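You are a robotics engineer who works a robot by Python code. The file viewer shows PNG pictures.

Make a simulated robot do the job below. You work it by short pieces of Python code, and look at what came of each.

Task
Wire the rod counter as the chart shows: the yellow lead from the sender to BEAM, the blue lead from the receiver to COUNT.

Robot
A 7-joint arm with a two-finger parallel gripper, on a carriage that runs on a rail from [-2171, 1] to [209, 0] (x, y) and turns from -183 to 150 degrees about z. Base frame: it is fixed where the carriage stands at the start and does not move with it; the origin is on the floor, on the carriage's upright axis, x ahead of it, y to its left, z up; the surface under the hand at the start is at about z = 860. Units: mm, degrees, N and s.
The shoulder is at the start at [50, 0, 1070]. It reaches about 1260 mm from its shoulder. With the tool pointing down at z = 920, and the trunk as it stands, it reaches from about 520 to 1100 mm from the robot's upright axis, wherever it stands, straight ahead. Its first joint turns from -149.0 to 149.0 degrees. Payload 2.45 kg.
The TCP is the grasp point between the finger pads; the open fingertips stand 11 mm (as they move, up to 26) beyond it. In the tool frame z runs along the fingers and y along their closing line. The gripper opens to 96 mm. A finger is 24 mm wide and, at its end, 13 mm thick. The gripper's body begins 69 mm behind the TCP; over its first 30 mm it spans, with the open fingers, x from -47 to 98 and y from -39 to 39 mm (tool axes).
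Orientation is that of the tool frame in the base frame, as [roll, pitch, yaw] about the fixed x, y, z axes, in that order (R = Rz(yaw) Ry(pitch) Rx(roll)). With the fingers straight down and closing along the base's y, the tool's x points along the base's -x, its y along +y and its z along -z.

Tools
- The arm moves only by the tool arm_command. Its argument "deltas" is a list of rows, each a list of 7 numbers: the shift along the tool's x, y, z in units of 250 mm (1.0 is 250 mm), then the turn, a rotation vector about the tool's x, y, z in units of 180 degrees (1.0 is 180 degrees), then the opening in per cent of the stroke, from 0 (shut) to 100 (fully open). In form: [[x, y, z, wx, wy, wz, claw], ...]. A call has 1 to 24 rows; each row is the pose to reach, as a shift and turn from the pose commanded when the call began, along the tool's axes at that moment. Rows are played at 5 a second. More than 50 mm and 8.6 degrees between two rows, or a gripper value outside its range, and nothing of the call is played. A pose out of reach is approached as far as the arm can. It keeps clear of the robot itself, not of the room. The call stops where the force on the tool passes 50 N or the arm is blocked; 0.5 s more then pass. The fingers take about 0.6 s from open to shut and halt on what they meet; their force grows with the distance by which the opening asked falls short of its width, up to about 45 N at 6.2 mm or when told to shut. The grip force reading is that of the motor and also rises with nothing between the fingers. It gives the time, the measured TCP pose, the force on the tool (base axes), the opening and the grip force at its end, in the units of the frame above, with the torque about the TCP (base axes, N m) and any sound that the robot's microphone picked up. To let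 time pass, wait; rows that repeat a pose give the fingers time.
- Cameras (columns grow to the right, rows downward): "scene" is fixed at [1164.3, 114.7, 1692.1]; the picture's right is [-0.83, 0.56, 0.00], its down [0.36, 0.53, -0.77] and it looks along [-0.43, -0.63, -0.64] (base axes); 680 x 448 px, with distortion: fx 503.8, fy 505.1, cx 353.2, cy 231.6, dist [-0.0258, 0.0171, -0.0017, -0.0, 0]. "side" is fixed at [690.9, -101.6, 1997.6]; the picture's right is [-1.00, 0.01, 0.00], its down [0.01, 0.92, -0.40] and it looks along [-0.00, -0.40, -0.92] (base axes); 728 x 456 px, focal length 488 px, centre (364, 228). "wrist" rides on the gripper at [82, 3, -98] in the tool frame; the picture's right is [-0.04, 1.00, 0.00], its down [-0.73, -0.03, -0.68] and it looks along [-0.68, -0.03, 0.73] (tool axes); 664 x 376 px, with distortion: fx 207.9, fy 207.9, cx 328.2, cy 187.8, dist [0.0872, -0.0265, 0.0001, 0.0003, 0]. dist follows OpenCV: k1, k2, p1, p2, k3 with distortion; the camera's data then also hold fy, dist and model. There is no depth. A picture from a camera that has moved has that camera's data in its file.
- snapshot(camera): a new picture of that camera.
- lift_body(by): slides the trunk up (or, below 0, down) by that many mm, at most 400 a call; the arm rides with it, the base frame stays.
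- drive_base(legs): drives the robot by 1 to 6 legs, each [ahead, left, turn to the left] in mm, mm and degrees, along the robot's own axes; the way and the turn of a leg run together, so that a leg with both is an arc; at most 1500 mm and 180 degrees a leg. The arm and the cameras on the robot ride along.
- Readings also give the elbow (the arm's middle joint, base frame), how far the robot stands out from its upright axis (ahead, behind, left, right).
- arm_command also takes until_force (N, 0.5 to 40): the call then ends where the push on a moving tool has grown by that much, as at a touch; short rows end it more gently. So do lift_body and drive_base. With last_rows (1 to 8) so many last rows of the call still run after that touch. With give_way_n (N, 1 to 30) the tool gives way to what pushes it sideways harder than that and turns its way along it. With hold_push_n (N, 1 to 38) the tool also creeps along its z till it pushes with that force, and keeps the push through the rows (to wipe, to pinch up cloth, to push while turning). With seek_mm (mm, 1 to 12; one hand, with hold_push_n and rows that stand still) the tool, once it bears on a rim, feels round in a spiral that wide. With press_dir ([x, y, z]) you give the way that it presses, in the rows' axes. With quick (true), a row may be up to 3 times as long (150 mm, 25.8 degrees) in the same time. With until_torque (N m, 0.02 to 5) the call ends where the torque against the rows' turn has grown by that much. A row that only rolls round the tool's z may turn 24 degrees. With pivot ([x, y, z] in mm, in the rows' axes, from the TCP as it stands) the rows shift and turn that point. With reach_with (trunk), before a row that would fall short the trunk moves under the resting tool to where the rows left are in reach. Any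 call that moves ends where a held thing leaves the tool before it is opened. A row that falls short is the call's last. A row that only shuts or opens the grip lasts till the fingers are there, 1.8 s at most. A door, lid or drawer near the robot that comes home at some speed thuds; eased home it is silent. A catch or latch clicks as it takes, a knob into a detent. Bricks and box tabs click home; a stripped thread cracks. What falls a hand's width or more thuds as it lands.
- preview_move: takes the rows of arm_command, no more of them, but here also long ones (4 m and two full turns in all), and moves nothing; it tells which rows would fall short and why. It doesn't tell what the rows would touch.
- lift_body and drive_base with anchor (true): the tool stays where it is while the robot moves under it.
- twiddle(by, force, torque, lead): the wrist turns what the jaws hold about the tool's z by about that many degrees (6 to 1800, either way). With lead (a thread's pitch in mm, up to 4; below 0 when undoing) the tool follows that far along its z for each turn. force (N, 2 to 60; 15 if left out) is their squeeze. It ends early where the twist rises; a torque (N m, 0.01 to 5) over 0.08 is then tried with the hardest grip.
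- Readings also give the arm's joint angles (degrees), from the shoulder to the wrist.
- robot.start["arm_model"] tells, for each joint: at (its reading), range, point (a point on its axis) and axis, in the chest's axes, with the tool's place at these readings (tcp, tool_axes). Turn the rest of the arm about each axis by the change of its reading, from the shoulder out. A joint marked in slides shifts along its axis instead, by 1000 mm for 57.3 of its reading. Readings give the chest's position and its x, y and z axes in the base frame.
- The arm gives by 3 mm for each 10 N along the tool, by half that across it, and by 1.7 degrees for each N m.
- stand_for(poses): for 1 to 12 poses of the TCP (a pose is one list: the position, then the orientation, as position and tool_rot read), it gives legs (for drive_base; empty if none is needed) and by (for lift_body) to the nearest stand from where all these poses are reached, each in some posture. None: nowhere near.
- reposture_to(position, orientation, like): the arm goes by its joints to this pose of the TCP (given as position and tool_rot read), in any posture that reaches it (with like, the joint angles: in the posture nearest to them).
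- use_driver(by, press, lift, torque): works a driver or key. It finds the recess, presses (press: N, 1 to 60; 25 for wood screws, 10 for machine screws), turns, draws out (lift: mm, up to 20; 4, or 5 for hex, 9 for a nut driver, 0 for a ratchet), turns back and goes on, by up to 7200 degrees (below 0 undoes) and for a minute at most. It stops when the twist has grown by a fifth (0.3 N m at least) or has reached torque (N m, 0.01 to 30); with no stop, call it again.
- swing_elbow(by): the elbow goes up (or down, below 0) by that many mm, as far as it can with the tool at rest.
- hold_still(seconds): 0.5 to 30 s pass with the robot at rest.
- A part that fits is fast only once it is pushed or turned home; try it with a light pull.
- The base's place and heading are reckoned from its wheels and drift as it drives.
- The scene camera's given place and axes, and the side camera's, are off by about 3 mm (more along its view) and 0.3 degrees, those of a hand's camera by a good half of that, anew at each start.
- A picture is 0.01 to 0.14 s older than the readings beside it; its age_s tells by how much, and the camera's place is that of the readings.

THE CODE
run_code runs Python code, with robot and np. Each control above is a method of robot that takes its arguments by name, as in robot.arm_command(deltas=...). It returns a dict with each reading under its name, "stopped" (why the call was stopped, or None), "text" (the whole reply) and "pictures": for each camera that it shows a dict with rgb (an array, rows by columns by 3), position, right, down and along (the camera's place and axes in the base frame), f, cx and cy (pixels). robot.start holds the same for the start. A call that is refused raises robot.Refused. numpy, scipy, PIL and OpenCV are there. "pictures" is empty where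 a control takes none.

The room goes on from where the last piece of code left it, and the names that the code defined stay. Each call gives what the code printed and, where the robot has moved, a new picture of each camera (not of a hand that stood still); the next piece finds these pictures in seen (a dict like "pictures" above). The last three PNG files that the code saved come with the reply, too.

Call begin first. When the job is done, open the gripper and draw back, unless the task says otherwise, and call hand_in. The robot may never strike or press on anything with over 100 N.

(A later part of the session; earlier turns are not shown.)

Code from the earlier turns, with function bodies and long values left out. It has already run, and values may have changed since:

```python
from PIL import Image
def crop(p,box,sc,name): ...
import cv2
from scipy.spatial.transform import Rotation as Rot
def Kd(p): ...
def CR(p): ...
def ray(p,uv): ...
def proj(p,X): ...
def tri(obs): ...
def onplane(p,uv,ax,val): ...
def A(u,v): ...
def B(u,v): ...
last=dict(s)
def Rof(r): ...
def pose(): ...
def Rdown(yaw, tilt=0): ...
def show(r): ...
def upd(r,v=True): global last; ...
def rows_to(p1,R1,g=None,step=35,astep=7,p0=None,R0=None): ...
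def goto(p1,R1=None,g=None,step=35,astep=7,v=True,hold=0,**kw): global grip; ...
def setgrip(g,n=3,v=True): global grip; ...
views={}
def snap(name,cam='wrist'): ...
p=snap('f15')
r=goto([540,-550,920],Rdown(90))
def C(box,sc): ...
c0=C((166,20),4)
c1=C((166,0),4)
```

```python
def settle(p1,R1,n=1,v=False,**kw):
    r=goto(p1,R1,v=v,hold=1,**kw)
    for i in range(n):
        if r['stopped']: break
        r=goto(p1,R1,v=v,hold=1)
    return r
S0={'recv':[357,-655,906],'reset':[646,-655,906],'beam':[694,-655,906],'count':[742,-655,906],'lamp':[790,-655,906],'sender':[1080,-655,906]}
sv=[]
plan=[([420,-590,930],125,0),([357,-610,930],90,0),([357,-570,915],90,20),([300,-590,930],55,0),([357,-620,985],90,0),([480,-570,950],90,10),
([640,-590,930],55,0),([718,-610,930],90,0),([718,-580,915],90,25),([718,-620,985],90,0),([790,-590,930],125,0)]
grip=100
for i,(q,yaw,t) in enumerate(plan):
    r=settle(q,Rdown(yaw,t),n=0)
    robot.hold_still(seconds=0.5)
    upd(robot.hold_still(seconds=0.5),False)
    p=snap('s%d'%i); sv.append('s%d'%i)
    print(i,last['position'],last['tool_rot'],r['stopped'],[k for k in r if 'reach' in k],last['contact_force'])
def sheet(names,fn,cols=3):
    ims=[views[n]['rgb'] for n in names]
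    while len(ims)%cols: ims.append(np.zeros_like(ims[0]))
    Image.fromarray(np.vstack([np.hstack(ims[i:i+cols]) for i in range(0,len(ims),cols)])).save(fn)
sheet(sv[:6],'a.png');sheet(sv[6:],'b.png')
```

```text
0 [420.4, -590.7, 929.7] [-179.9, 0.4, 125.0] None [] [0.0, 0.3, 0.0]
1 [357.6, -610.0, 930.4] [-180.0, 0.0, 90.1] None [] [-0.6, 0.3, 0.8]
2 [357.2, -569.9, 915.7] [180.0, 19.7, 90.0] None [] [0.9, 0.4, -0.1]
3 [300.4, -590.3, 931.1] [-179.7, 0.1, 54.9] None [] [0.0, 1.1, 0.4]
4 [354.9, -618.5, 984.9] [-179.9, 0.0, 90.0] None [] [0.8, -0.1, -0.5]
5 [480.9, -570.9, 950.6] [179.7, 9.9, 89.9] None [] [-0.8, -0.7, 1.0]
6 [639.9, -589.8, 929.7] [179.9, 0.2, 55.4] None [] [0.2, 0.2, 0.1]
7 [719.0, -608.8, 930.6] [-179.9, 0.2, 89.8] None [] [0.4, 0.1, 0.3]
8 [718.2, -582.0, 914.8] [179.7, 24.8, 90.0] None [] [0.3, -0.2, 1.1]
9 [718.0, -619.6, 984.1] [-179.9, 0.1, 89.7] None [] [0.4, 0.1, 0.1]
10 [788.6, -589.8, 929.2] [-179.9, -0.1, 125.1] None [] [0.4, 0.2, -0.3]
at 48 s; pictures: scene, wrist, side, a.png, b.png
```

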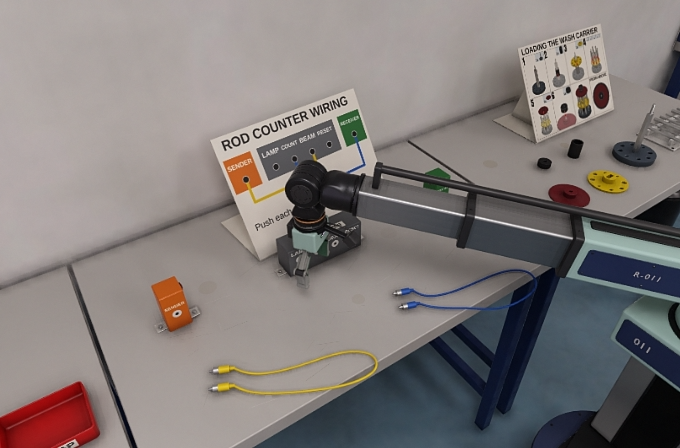

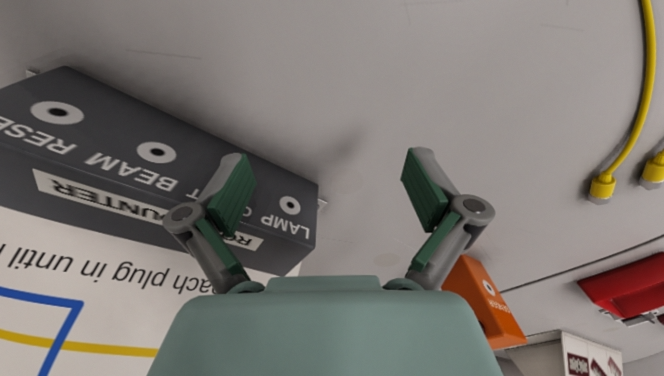

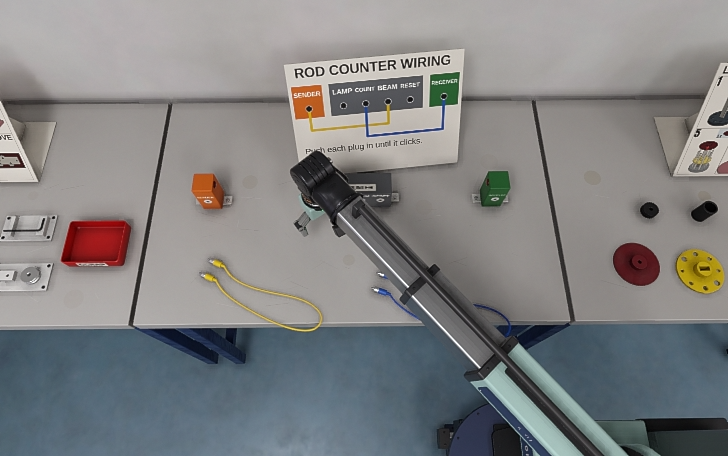

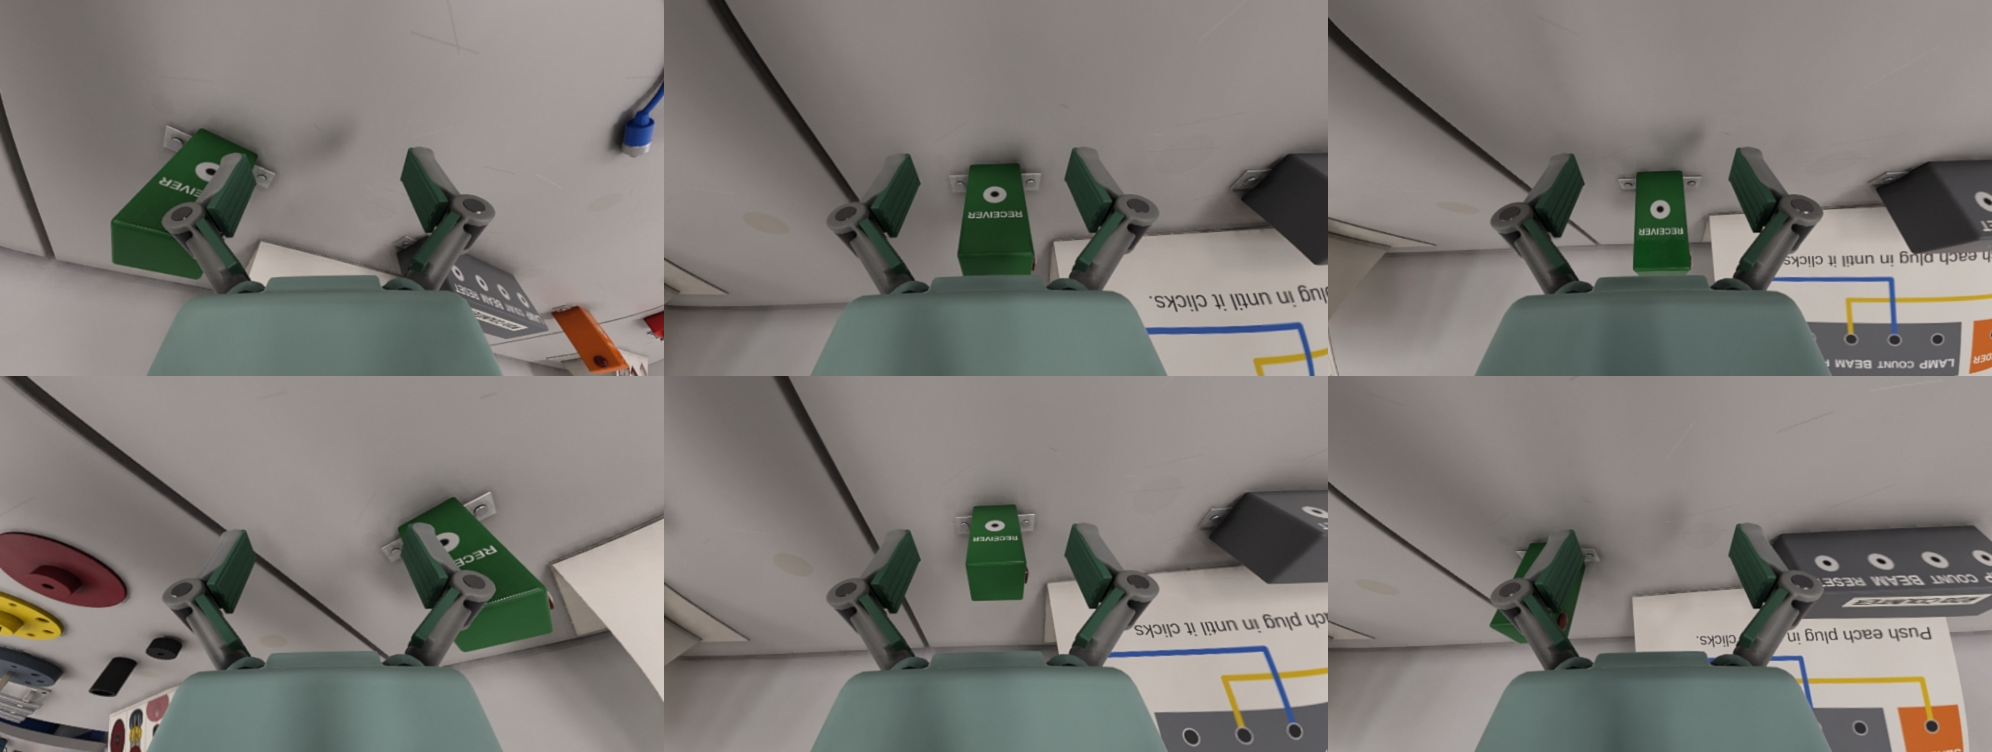

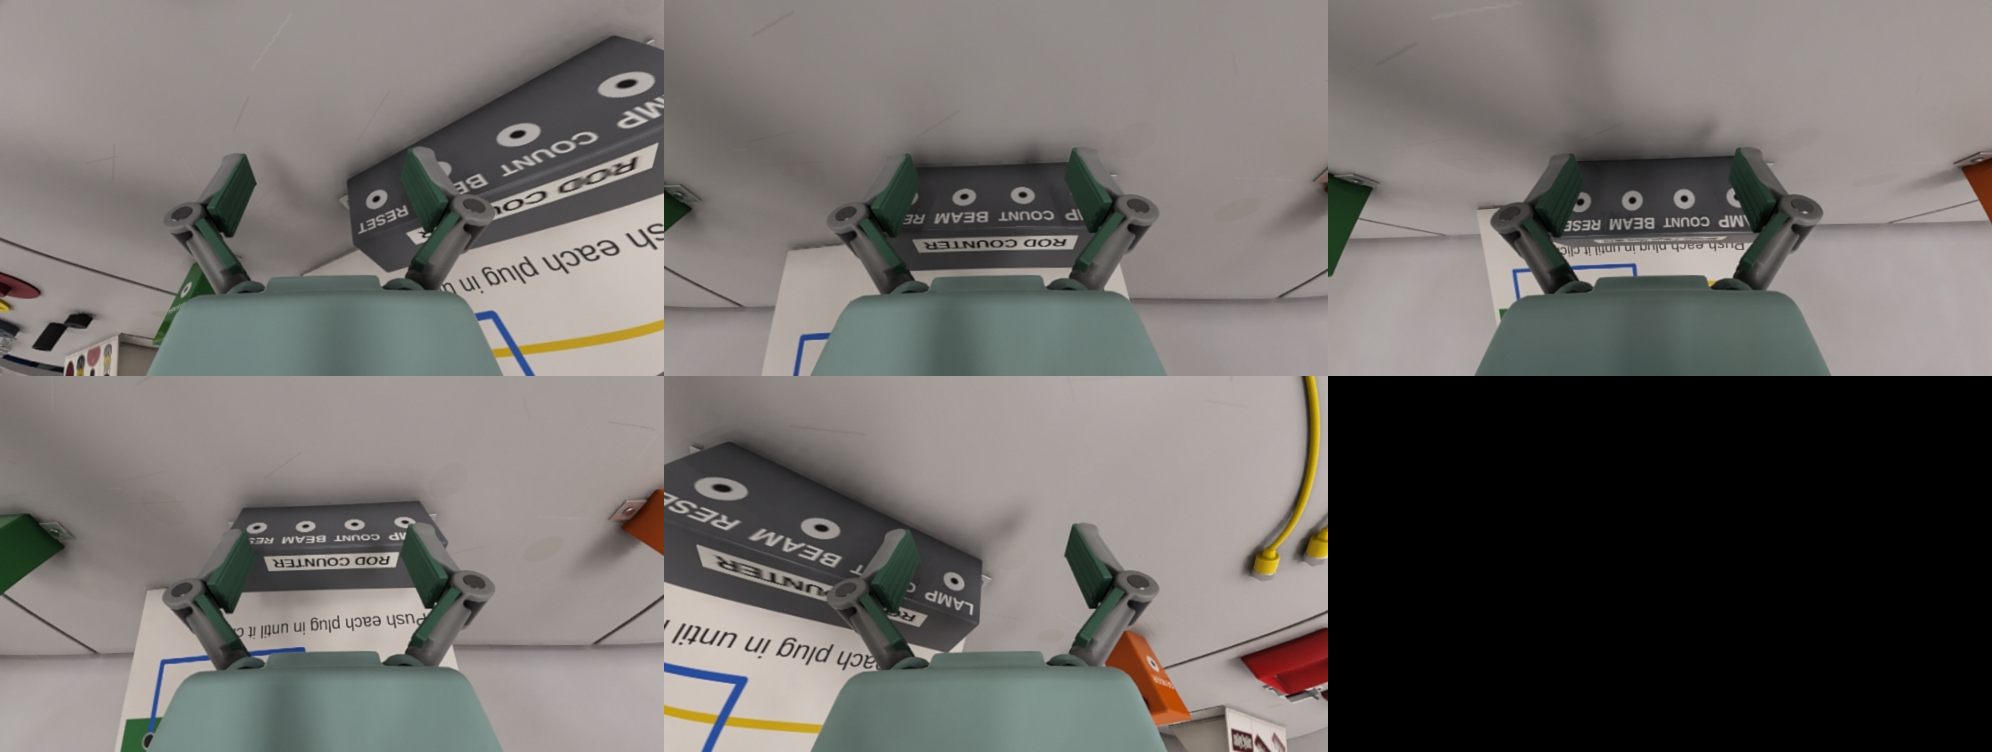

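```python
plan=[([900,-590,935],90,0),([1000,-600,930],70,0),([1075,-600,930],90,5),([1075,-575,915],90,25),([1060,-610,985],90,5),([1100,-570,930],110,15)]
for j,(q,yaw,t) in enumerate(plan):
    i=11+j
    r=settle(q,Rdown(yaw,t),n=0)
    upd(robot.hold_still(seconds=0.7),False)
    p=snap('s%d'%i); sv.append('s%d'%i)
    print(i,last['position'],last['tool_rot'],r['stopped'],[k for k in r if 'reach' in k],last['contact_force'],last['joint angles'],last['chest position'])
sheet(sv[11:],'a.png')
def rect(p,c,ex,ez,half=20,res=0.2):
    g=np.arange(-half,half+1e-6,res)
    U,V=np.meshgrid(g,g)
    X=np.array(c)+U.reshape(-1,1)*np.array(ex)+V.reshape(-1,1)*np.array(ez)
    uv=proj(p,X).reshape(len(g),len(g),2).astype(np.float32)
    return cv2.remap(p['rgb'],uv[...,0],uv[...,1],cv2.INTER_CUBIC),g
tiles=[];lab=[]
for n in sv:
    p=views[n]
    for k,c in S0.items():
        d=CR(p)@(np.array(c)-p['position'])
        if d[2]<20 or np.linalg.norm(d)>330 or abs(d[0]/d[2])>1.5 or abs(d[1]/d[2])>1: continue
        im,g=rect(p,c,[-1,0,0],[0,0,-1],res=0.25)
        im=im.copy();cv2.putText(im,n+k,(2,12),0,0.45,(255,0,0),1);tiles.append(im);lab.append((n,k))
while len(tiles)%9: tiles.append(np.zeros_like(tiles[0]))
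Image.fromarray(np.vstack([np.hstack(tiles[i:i+9]) for i in range(0,len(tiles),9)])).save('b.png')
```

```text
11 [900.6, -590.2, 934.6] [-179.9, 0.1, 89.8] None [] [-0.2, -0.6, 0.3] [42.5, 95.4, 11.6, 12.3, -0.1, -95.3, 47.6] [206.4, 1.3, 1070.3]
12 [1000.3, -598.1, 933.6] [-179.9, -0.3, 70.2] None [] [-0.2, -0.9, -0.8] [38.9, 94.8, 13.9, 14.6, 0.2, -94.9, 70.9] [206.4, 1.3, 1070.3]
13 [1074.0, -602.1, 929.3] [-179.9, 5.2, 89.7] None [] [0.4, -0.5, 0.6] [35.4, 94.3, 15.3, 16.0, -4.2, -91.3, 54.7] [206.4, 1.3, 1070.3]
14 [1076.4, -573.9, 914.0] [179.6, 24.8, 90.4] None [] [0.1, -0.3, -0.2] [30.6, 92.5, 13.7, 14.4, -21.2, -79.5, 60.4] [206.4, 1.3, 1070.3]
15 [1059.3, -610.3, 985.6] [-180.0, 5.1, 89.7] None [] [-0.4, 0.4, 0.1] [36.3, 97.6, 15.3, 15.9, -4.2, -94.6, 53.4] [206.4, 1.3, 1070.3]
16 [1100.0, -569.0, 929.3] [-179.8, 14.9, 110.1] None [] [-0.7, -0.1, -0.5] [32.1, 94.1, 14.5, 15.1, -9.3, -82.4, 38.1] [206.4, 1.3, 1070.3]
at 60 s; pictures: scene, wrist, side, a.png, b.png
```

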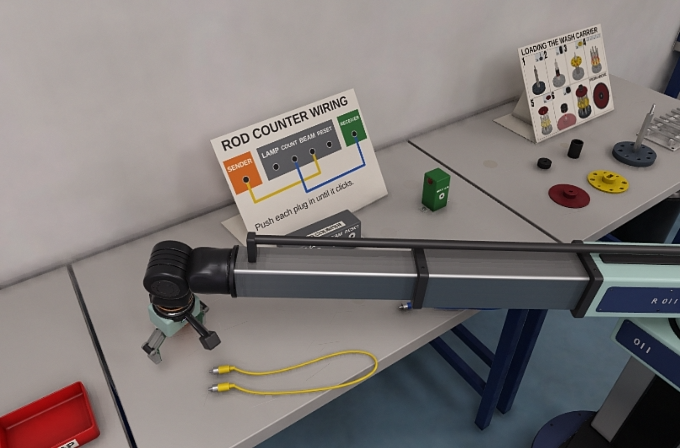

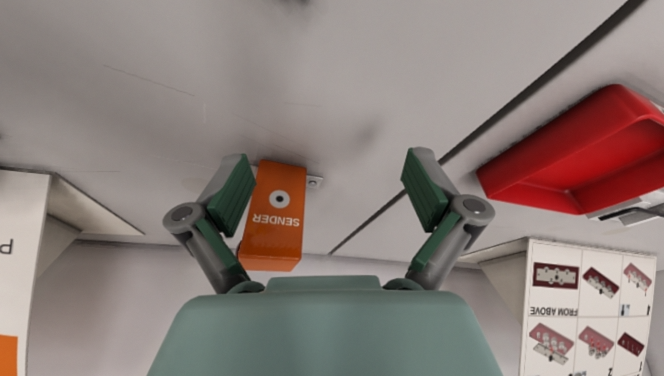

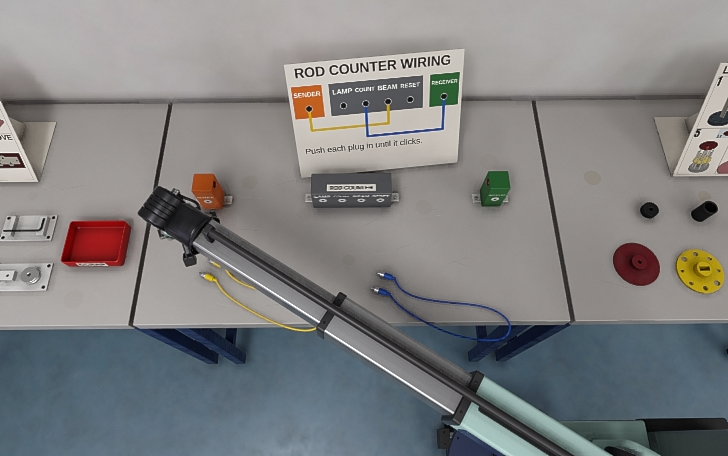

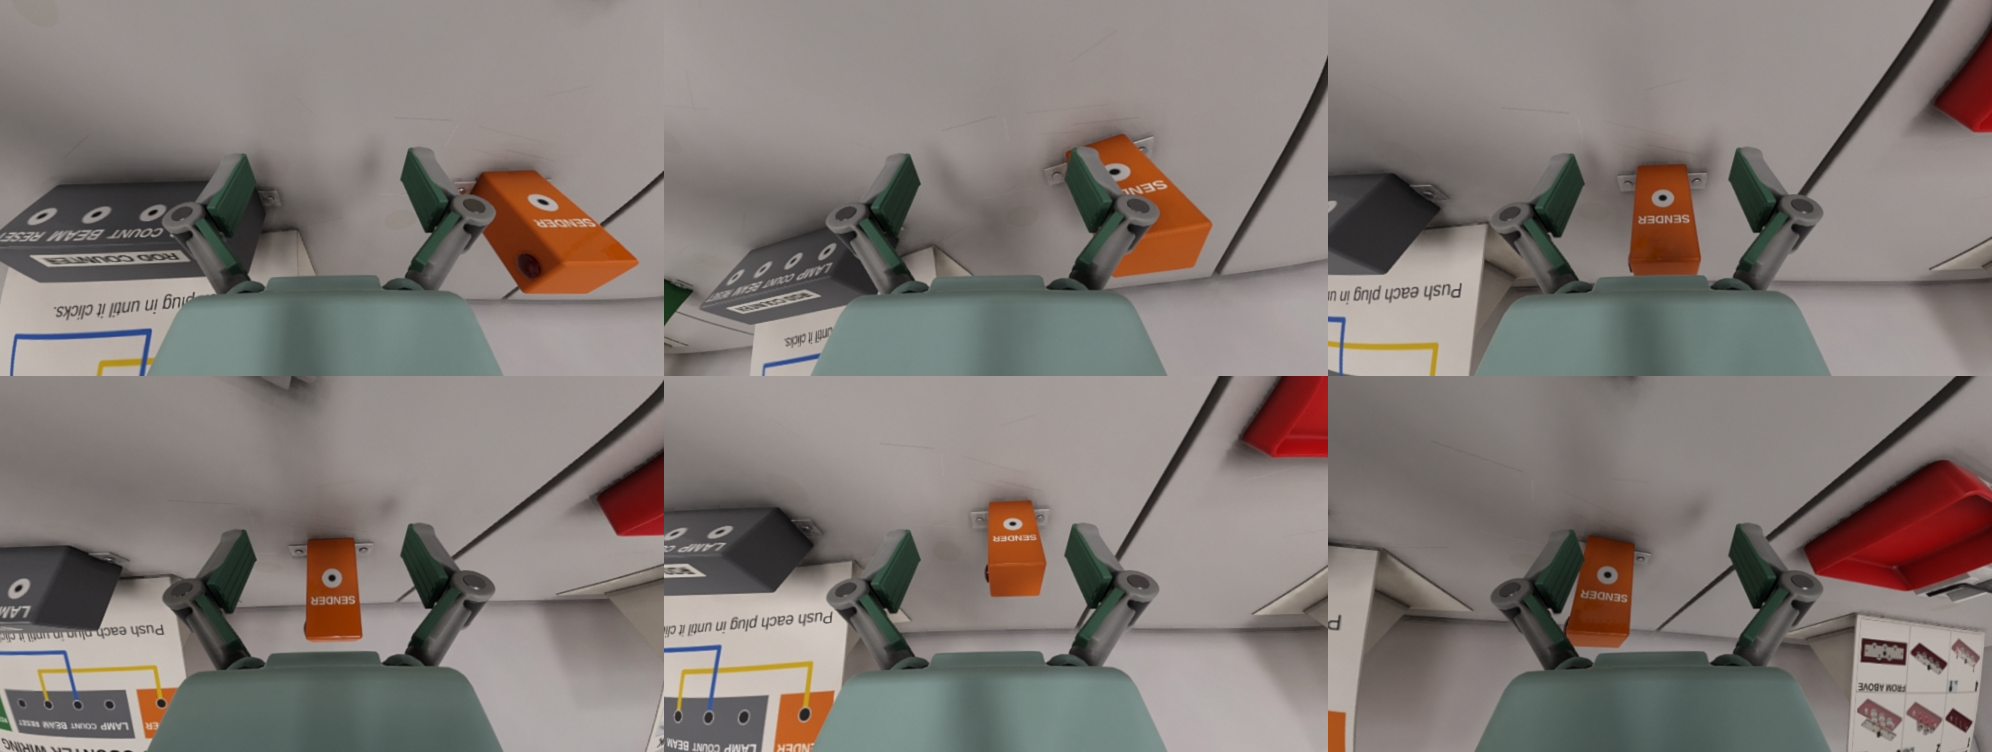

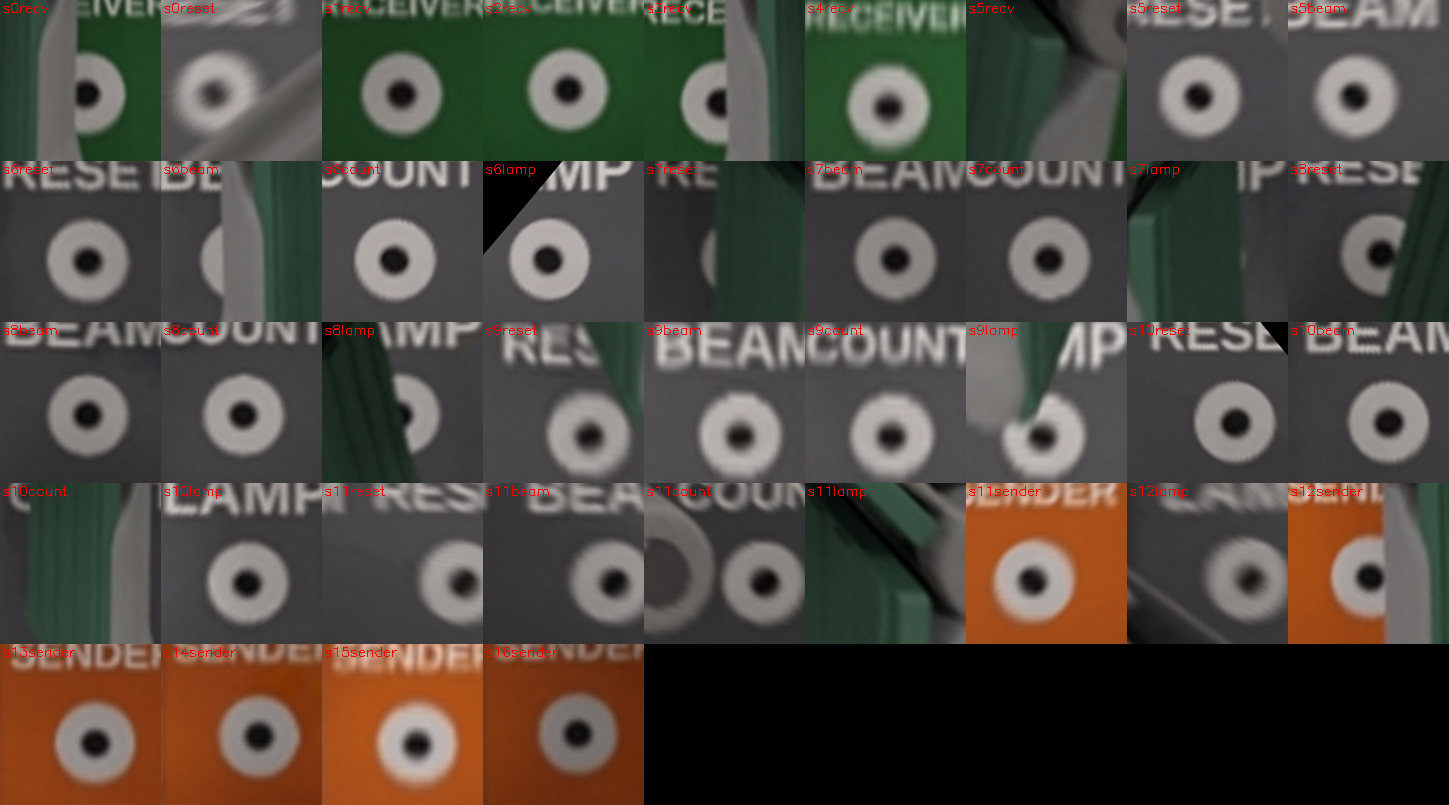

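```python
from scipy import ndimage as ndi
from scipy.optimize import least_squares
def findhole(p,c):
    im,g=rect(p,c,[-1,0,0],[0,0,-1],half=25,res=0.25)
    G=im.astype(float).min(2)
    yy,xx=np.mgrid[-36:37,-36:37]*0.25; rr=np.hypot(xx,yy)
    K=(rr<3)/(rr<3).sum()*-1.+((rr>4.8)&(rr<8.5))/((rr>4.8)&(rr<8.5)).sum()
    F=cv2.filter2D(G,-1,K); F[:25]=0;F[-25:]=0;F[:,:25]=0;F[:,-25:]=0
    i,j=np.unravel_index(F.argmax(),F.shape)
    U,V=np.meshgrid(g,g);u,v=g[j],g[i]
    for it in range(5):
        rr=np.hypot(U-u,V-v); w0=np.median(G[(rr>6)&(rr<8)]); w=np.clip(w0*0.85-G,0,None)*(rr<6)
        u,v=(w*U).sum()/w.sum(),(w*V).sum()/w.sum()
    X=np.array(c)+np.array([-u,0,-v]); return proj(p,X)
good={'recv':[1,2,4,0],'reset':[5,6,10,9],'beam':[5,7,8,9,10,11],'count':[6,7,8,9,11],'lamp':[6,10,12],'sender':[11,13,14,15,16,12]}
obs=[]
for k,l in good.items():
    for i in l:
        uv=findhole(views['s%d'%i],S0[k]); obs.append((k,'s%d'%i,uv, 0.5 if (k,i) in[('recv',0),('sender',12)] else 0.2))
    X,e=tri([(views[n],uv) for kk,n,uv,_ in obs if kk==k]);print(k,X,np.array(e))
for n in ['s1','s7','s13']:
    p=views[n];t,R=p['tcp'];print(R.T@(p['position']-t),R.T@CR(p).T)
def corr(p,m,dv=np.zeros(6)):
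    # m: mount shift (camera axes) and turn (deg); dv: per-view noise
    Rc=CR(p).T; q=dict(p)
    q['position']=p['position']+Rc@m[:3]+dv[:3]
    R2=Rot.from_rotvec(dv[3:],degrees=True).as_matrix()@Rc@Rot.from_rotvec(m[3:6],degrees=True).as_matrix()
    q['right'],q['down'],q['along']=R2.T
    return q
ks=list(good);vn=sorted({o[1] for o in obs})
def res(x):
    m=x[:6];Xs=x[6:6+3*len(ks)].reshape(-1,3);dv=x[6+3*len(ks):].reshape(-1,6)
    cams={n:corr(views[n],m,dv[i]) for i,n in enumerate(vn)}
    r=[(proj(cams[n],Xs[ks.index(k)])-uv)/sg for k,n,uv,sg in obs]
    return np.r_[np.ravel(r),m[:3]/1.5,m[3:]/0.2,(dv[:,:3]/0.25).ravel(),(dv[:,3:]/0.08).ravel()]
x0=np.r_[np.zeros(6),np.ravel([S0[k] for k in ks]),np.zeros(6*len(vn))]
f=least_squares(res,x0); sd=np.sqrt(np.diag(np.linalg.inv(f.jac.T@f.jac)))
mount=f.x[:6];print('mount',mount,sd[:6],'cost',f.cost*2,len(obs)*2)
SK={k:f.x[6+3*i:9+3*i] for i,k in enumerate(ks)}
for i,k in enumerate(ks):print(k,SK[k],sd[6+3*i:9+3*i])
print(f.fun[:2*len(obs)])
```

```text
recv [ 356.5  -651.73  905.23] [0.89 0.69 0.54 0.34]
reset [ 643.95 -649.87  905.76] [0.42 1.88 0.81 0.85]
beam [ 691.72 -649.47  905.96] [0.62 1.18 1.81 0.33 0.58 1.48]
count [ 740.35 -648.57  906.85] [1.15 0.74 1.76 0.98 0.83]
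lamp [ 788.1  -649.78  906.44] [1.3  1.46 0.57]
sender [1076.35 -650.07  906.06] [0.71 0.6  1.54 0.95 0.31 1.43]
[ 79.9    2.84 -99.9 ] [[-0.04 -0.73 -0.68]
 [ 1.   -0.03 -0.03]
 [ 0.   -0.68  0.73]]
[ 78.87   2.15 -96.98] [[-0.04 -0.73 -0.68]
 [ 1.   -0.03 -0.03]
 [-0.   -0.68  0.74]]
[ 81.41   2.16 -97.48] [[-0.04 -0.74 -0.68]
 [ 1.   -0.03 -0.03]
 [-0.   -0.68  0.74]]
mount [ 0.08  0.58  2.52  0.    0.19 -0.01] [0.43 0.85 0.73 0.12 0.08 0.06] cost 73.53599684083477 56
recv [ 357.44 -653.09  904.66] [0.5  0.82 1.06]
reset [ 644.92 -651.63  904.76] [0.51 0.45 1.05]
beam [ 692.88 -651.43  905.  ] [0.49 0.46 1.04]
count [ 740.72 -651.44  905.02] [0.47 0.45 1.03]
lamp [ 788.77 -651.82  904.72] [0.62 0.49 1.1 ]
sender [1076.92 -651.11  905.79] [0.51 0.57 1.01]
[-0.5  -0.38  0.95 -0.11  0.49  0.31 -1.38 -0.24 -0.1  -0.31  0.02  0.16 -0.3  -0.04  0.86 -0.12  0.44  0.16 -0.33 -0.33 -0.87  0.31  0.31 -0.29
 -0.19 -0.02  0.76  0.22  0.17 -0.24 -0.19 -0.27 -0.12  0.29 -0.36  0.31  0.15 -0.08 -0.36  0.11  0.75  0.86 -0.35 -0.31 -0.62  0.23  0.1   0.64
  0.73  1.05  0.52 -1.21 -0.62 -0.32 -0.04 -1.05]
at 60 s; pictures: none, as the robot has not moved
```

```python
offs=[];rots=[]
for n in sv:
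    p=views[n];t,R=p['tcp'];offs.append(R.T@(p['position']-t));rots.append(R.T@CR(p).T)
offs=np.array(offs);Rm=Rot.from_matrix(rots).mean().as_matrix();om=offs.mean(0)
print(om,offs.std(0));print(offs)
print(np.array([Rot.from_matrix(Rm.T@r).as_rotvec(degrees=True) for r in rots]).std(0))
def fromtcp(p,a=1.):
    t,R=p['tcp'];q=dict(p);q['position']=a*(t+R@om)+(1-a)*p['position']
    R1=CR(p).T;R2=R@Rm;R3=R1@Rot.from_rotvec(a*Rot.from_matrix(R1.T@R2).as_rotvec()).as_matrix()
    q['right'],q['down'],q['along']=R3.T;return q
for a in (0,0.5,1):
    vv={n:fromtcp(views[n],a) for n in vn}
    def res(x):
        m=x[:6];Xs=x[6:6+3*len(ks)].reshape(-1,3);dv=x[6+3*len(ks):].reshape(-1,6)
        cams={n:corr(vv[n],m,dv[i]) for i,n in enumerate(vn)}
        r=[(proj(cams[n],Xs[ks.index(k)])-uv)/sg for k,n,uv,sg in obs]
        return np.r_[np.ravel(r),m[:3]/1.5,m[3:]/0.2,(dv[:,:3]/0.5).ravel(),(dv[:,3:]/0.1).ravel()]
    f=least_squares(res,x0);print(a,f.cost*2,f.x[:6]);print(f.x[6:24].reshape(-1,3))
for i in range(3):
    r=robot.hold_still(seconds=0.5);p=robot.snapshot(camera='wrist')['pictures']['wrist'];print(r['position'],r['tool_rot'],p['position'])
```

```text
[ 80.56   2.2  -98.47] [0.9  0.94 0.94]
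[[  80.85    2.97  -99.37]
 [  79.9     2.84  -99.9 ]
 [  80.45    1.3   -98.38]
 [  80.62    1.74  -98.25]
 [  79.6     3.13  -98.91]
 [  79.9     2.24  -97.68]
 [  80.19    4.38  -98.07]
 [  78.87    2.15  -96.98]
 [  81.      2.51  -96.46]
 [  80.94    1.    -98.34]
 [  82.02    1.98  -98.56]
 [  82.43    1.14 -100.15]
 [  79.59    3.67  -98.49]
 [  81.41    2.16  -97.48]
 [  81.49    1.    -99.01]
 [  80.39    1.13  -99.44]
 [  79.9     2.04  -98.46]]
[0.07 0.06 0.07]
0 32.65043576945782 [ 0.09  0.9   1.87 -0.04  0.15 -0.  ]
[[ 357.33 -653.17  905.22]
 [ 644.78 -651.54  905.5 ]
 [ 692.74 -651.42  905.67]
 [ 740.64 -651.46  905.67]
 [ 788.59 -651.64  905.56]
 [1076.83 -651.37  906.25]]
0.5 12.332160068579713 [ 0.87  0.39  1.01 -0.06  0.05  0.01]
[[ 357.54 -651.69  905.42]
 [ 645.29 -650.82  905.72]
 [ 693.28 -650.77  905.86]
 [ 741.39 -650.81  905.88]
 [ 788.87 -650.29  906.44]
 [1077.45 -651.4   905.68]]
1 20.752069258272495 [ 1.65 -0.1   0.13 -0.08 -0.04  0.02]
[[ 357.75 -650.22  905.64]
 [ 645.8  -650.11  905.96]
 [ 693.82 -650.13  906.09]
 [ 742.13 -650.16  906.12]
 [ 789.16 -648.94  907.36]
 [1078.08 -651.43  905.13]]
[1100.0, -569.0, 929.4] [-179.8, 14.9, 110.1] [1067.  -471.9 1004. ]
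[1100.0, -569.0, 929.4] [-179.8, 14.9, 110.1] [1067.  -471.9 1004. ]
[1099.9, -569.0, 929.4] [-179.8, 14.9, 110.1] [1067.  -471.9 1004. ]
at 62 s; pictures: scene, wrist, side
```

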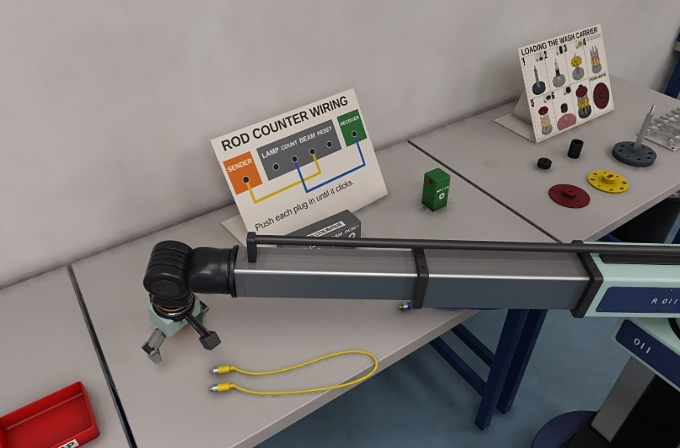

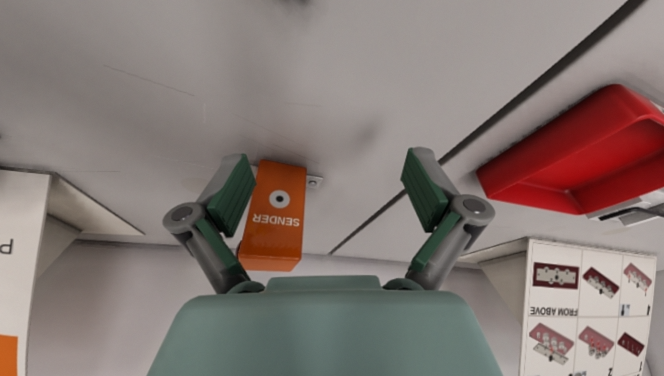

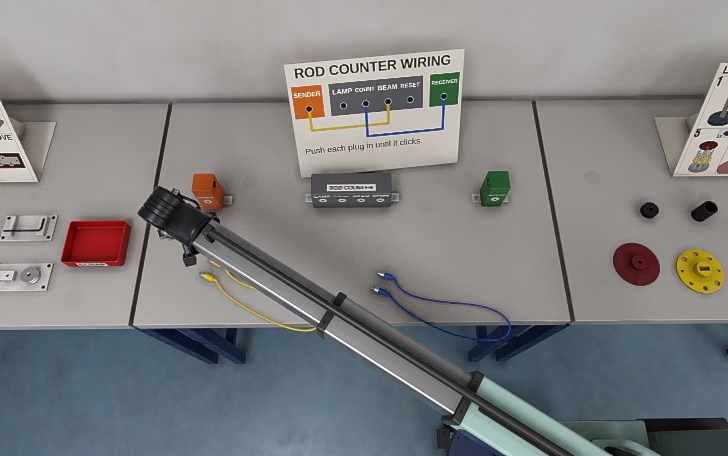

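```python
mount=np.array([0.87,0.39,1.01,-0.06,0.05,0.01])
SK={'recv':np.array([357.5,-651.2,905.6]),'beam':np.array([693.3,-651,905.8]),'count':np.array([741.3,-651,905.8]),'sender':np.array([1077.4,-651.2,905.7])}
def cam(p): return corr(fromtcp(p,0.5),mount)
def camT(p):
    q=dict(p);q['position']=om.copy();q['right'],q['down'],q['along']=Rm.T;return corr(q,mount)
def bestpose(p):
    q=fromtcp(p,0.5);R=CR(q).T@Rm.T;return q['position']-R@om,R
ct=camT(views['f15']);print(ct['position'])
cf=C((166,60),4)
for uv in [(597,318),(687,314),(475,505),(806,496)]: print(uv,onplane(ct,cf(*uv),0,12))
def basis(a):
    a=np.array(a,float)/np.linalg.norm(a);u=np.cross(a,[0,0,1.]);u/=np.linalg.norm(u);return a,u,np.cross(u,a)
PARTS=[(0,8,2.5,2.5),(8,18,7.5,7.5),(18,38,7,7),(38,48,4,3)]
def ringpts(c,u,v,r,n=36):
    t=np.linspace(0,2*np.pi,n,endpoint=False);return c+r*(np.outer(np.cos(t),u)+np.outer(np.sin(t),v))
def overlay(q,box,sc,fn,plugs=(),rings=(),pts=()):
    im=np.array(Image.fromarray(q['rgb']).crop(box).resize((int((box[2]-box[0])*sc),int((box[3]-box[1])*sc)),Image.BICUBIC))
    def px(X): return np.round(((np.atleast_2d(proj(q,X))+.5-np.array(box[:2]))*sc-.5)).astype(np.int32)
    for tip,back in plugs:
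        a,u,v=basis(back)
        for s0,s1,r0,r1 in PARTS:
            H=cv2.convexHull(px(np.r_[ringpts(tip+a*s0,u,v,r0),ringpts(tip+a*s1,u,v,r1)]))
            cv2.polylines(im,[H],True,(255,0,0),1,cv2.LINE_AA)
    for c,nrm in rings:
        a,u,v=basis(nrm)
        for r_ in (3.3,10): cv2.polylines(im,[px(ringpts(c,u,v,r_))],True,(0,255,255),1,cv2.LINE_AA)
    for X in pts: cv2.drawMarker(im,tuple(map(int,px(X)[0])),(255,255,0),cv2.MARKER_CROSS,12,1)
    if fn: Image.fromarray(im).save(fn)
    return im
def dirn(yaw): return np.array([np.cos(np.radians(yaw)),np.sin(np.radians(yaw)),0])
tip=np.array([656.9,-472.3,867]);yw=159.
goto([1000,-560,960],Rdown(100),v=False)
goto(list(tip[:2]+31*dirn(yw)[:2])+[940],Rdown(yw),g=45,v=False)
goto(list(tip[:2]+31*dirn(yw)[:2])+[908],Rdown(yw),g=45,hold=2)
upd(robot.hold_still(seconds=0.5))
p=snap('b3')
overlay(cam(p),(248,70,408,200),7,'a.png',[(tip,dirn(yw))])
overlay(cam(views['b2']),(216,0,346,70),8,'b.png',[(tip,dirn(yw))])
overlay(cam(views['b1']),(266,40,366,120),8,'c.png',[(tip,dirn(yw))])
```

```text
[ 79.56   3.03 -97.99]
(597, 318) [12.   -8.05 21.32]
(687, 314) [12.    6.35 21.55]
(475, 505) [ 12.   -20.96 -22.6 ]
(806, 496) [ 12.    19.24 -22.78]
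{'t': 66.9, 'position': [626.2, -460.9, 907.9], 'tool_rot': [-179.8, -0.2, 158.9], 'contact_force': [0.0, 1.1, 0.5], 'torque': [-0.03, 0.04, 0.03], 'finger_gap': 43.3, 'gripper_force': 0.0, 'stopped': None}
    ['mean force: [0.22, 0.14, -0.75]', "joints allow a turn about the tool's z of: [200.0, -140.0]"]
{'t': 67.4, 'position': [626.1, -460.9, 907.8], 'tool_rot': [-179.8, -0.2, 158.9], 'contact_force': [0.2, 0.0, 0.0], 'torque': [-0.01, 0.01, 0.03], 'finger_gap': 43.3, 'gripper_force': 0.0, 'stopped': None}
    ['mean force: [0.43, 0.1, -0.06]']
at 67 s; pictures: scene, wrist, side, a.png, b.png, c.png
```

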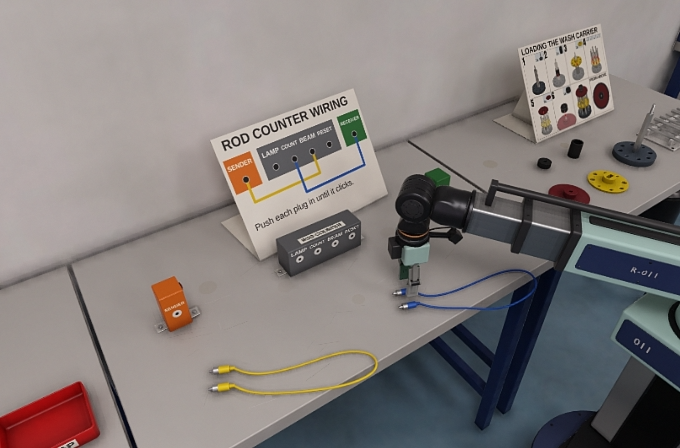

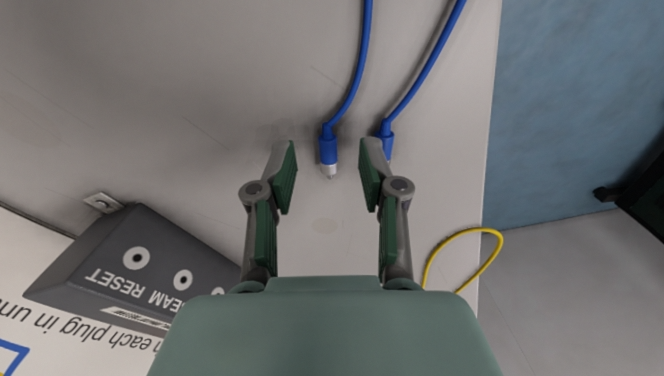

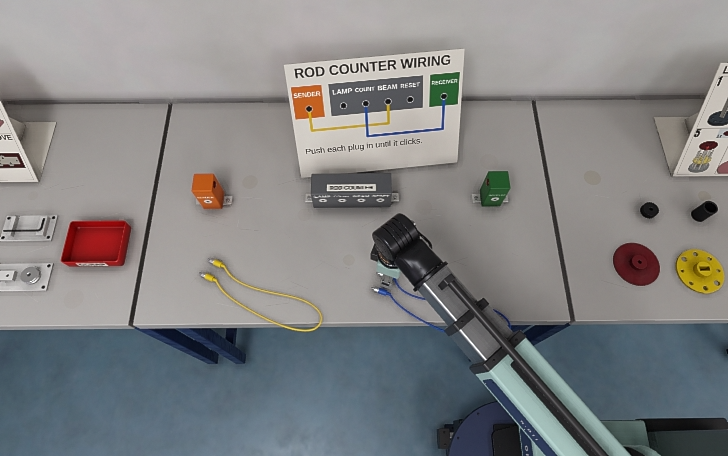

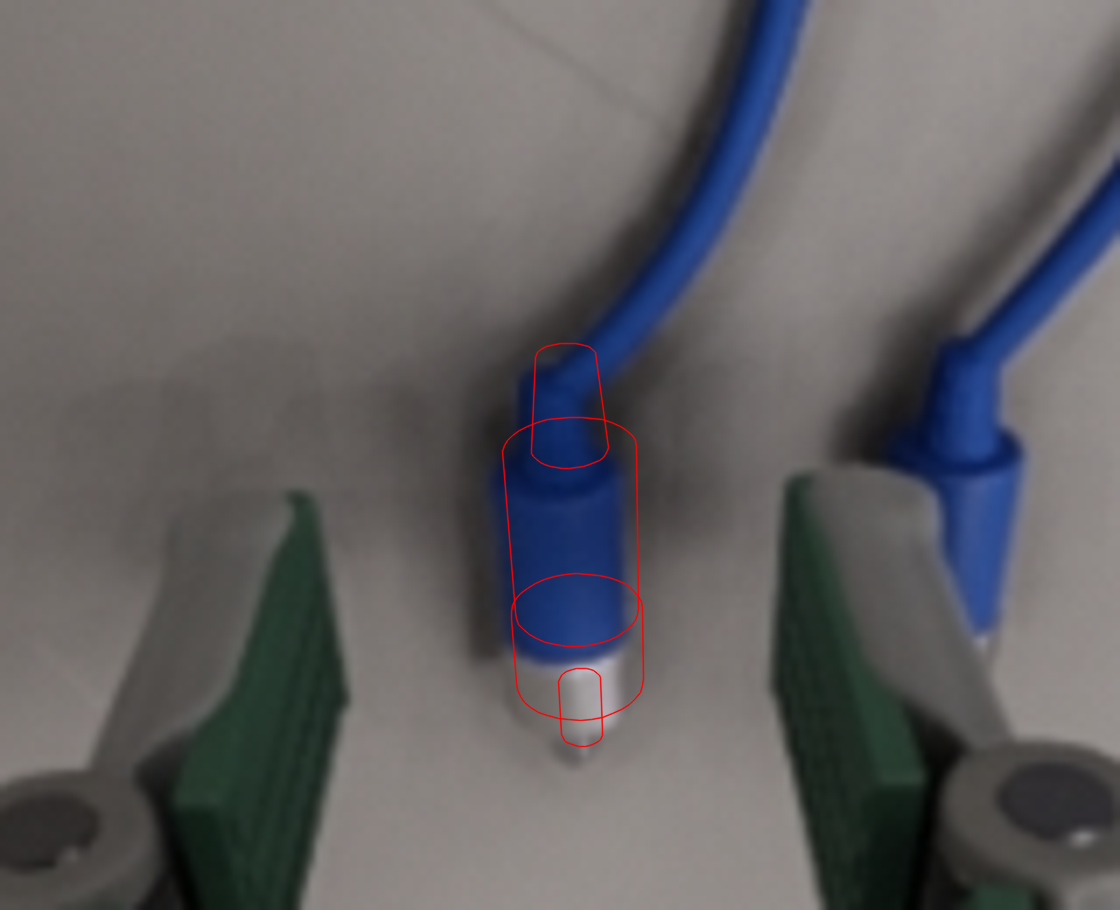

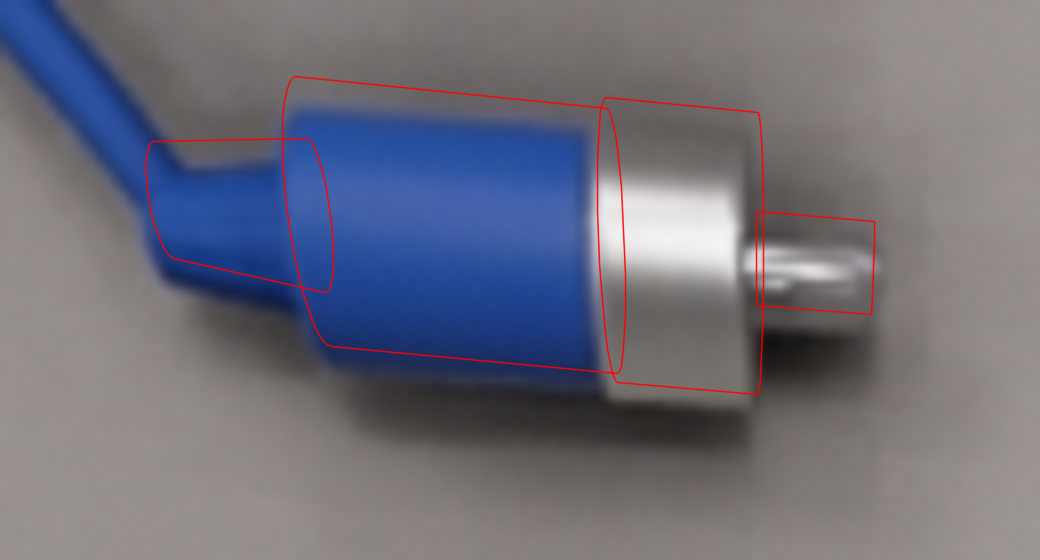

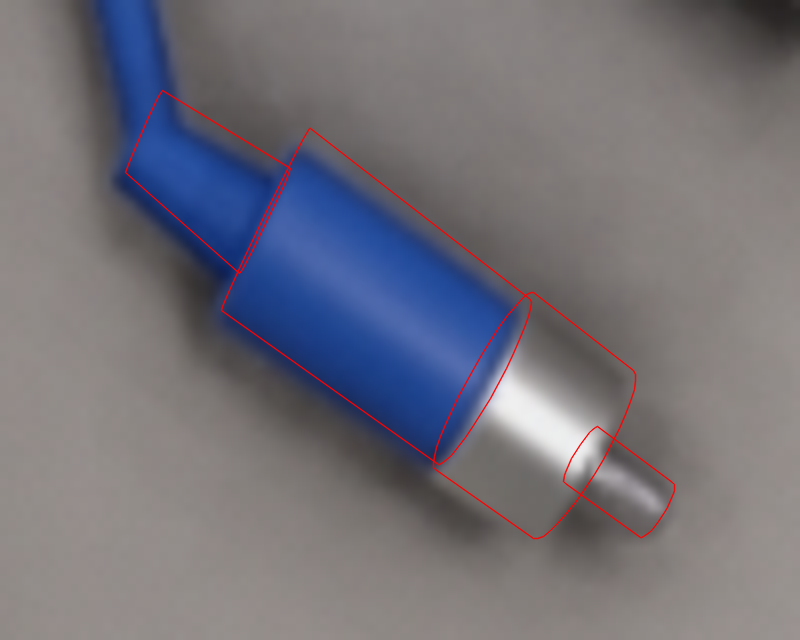

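```python
def rel(d,w=(0,0,0),g=None,step=10,hold=1,v=True,frame='base',**kw):
    global grip
    if g is not None: grip=g
    p0,R0=pose()
    d=np.array(d,float);w=np.array(w,float)
    if frame=='base': d=R0.T@d;w=R0.T@w
    n=int(max(1,np.ceil(np.linalg.norm(d)/step),np.ceil(np.linalg.norm(w)/6)))
    rows=[list(map(float,np.r_[d*(i/n)/250,w*(i/n)/180,grip])) for i in range(1,n+1)]
    return upd(robot.arm_command(deltas=rows+[rows[-1]]*hold,**kw),v)
rel([-2,0,0],g=29,frame='tool',hold=2)
rel([0,0,-19.5],step=4,until_force=5)
upd(robot.hold_still(seconds=0.5))
p=snap('b4')
q=camT(p);t,R=bestpose(p);print(t)
overlay(q,(268,100,388,220),8,'a.png',[(np.array([-31,-0.85,t[2]-867.]),[1,0,0])])
```

```text
{'t': 68.0, 'position': [628.3, -461.5, 907.4], 'tool_rot': [-179.8, -0.2, 158.9], 'contact_force': [0.0, -0.1, 0.6], 'torque': [0.03, 0.0, 0.02], 'finger_gap': 28.3, 'gripper_force': 0.4, 'stopped': None}
    ['mean force: [0.23, -0.62, 0.09]', "joints allow a turn about the tool's z of: [200.0, -140.0]"]
{'t': 69.5, 'position': [628.6, -461.7, 888.1], 'tool_rot': [-179.8, -0.2, 158.9], 'contact_force': [-0.4, 0.0, 0.1], 'torque': [-0.01, -0.02, 0.02], 'finger_gap': 28.3, 'gripper_force': 0.1, 'stopped': None}
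    ["joints allow a turn about the tool's z of: [200.0, -140.0]"]
{'t': 70.0, 'position': [628.6, -461.7, 888.2], 'tool_rot': [-179.8, -0.2, 158.9], 'contact_force': [0.4, 0.1, 0.4], 'torque': [0.01, -0.01, 0.0], 'finger_gap': 28.3, 'gripper_force': 0.0, 'stopped': None}
    ['mean force: [0.19, 0.43, -0.12]']
[ 628.11 -461.46  888.15]
at 70 s; pictures: scene, wrist, side, a.png
```

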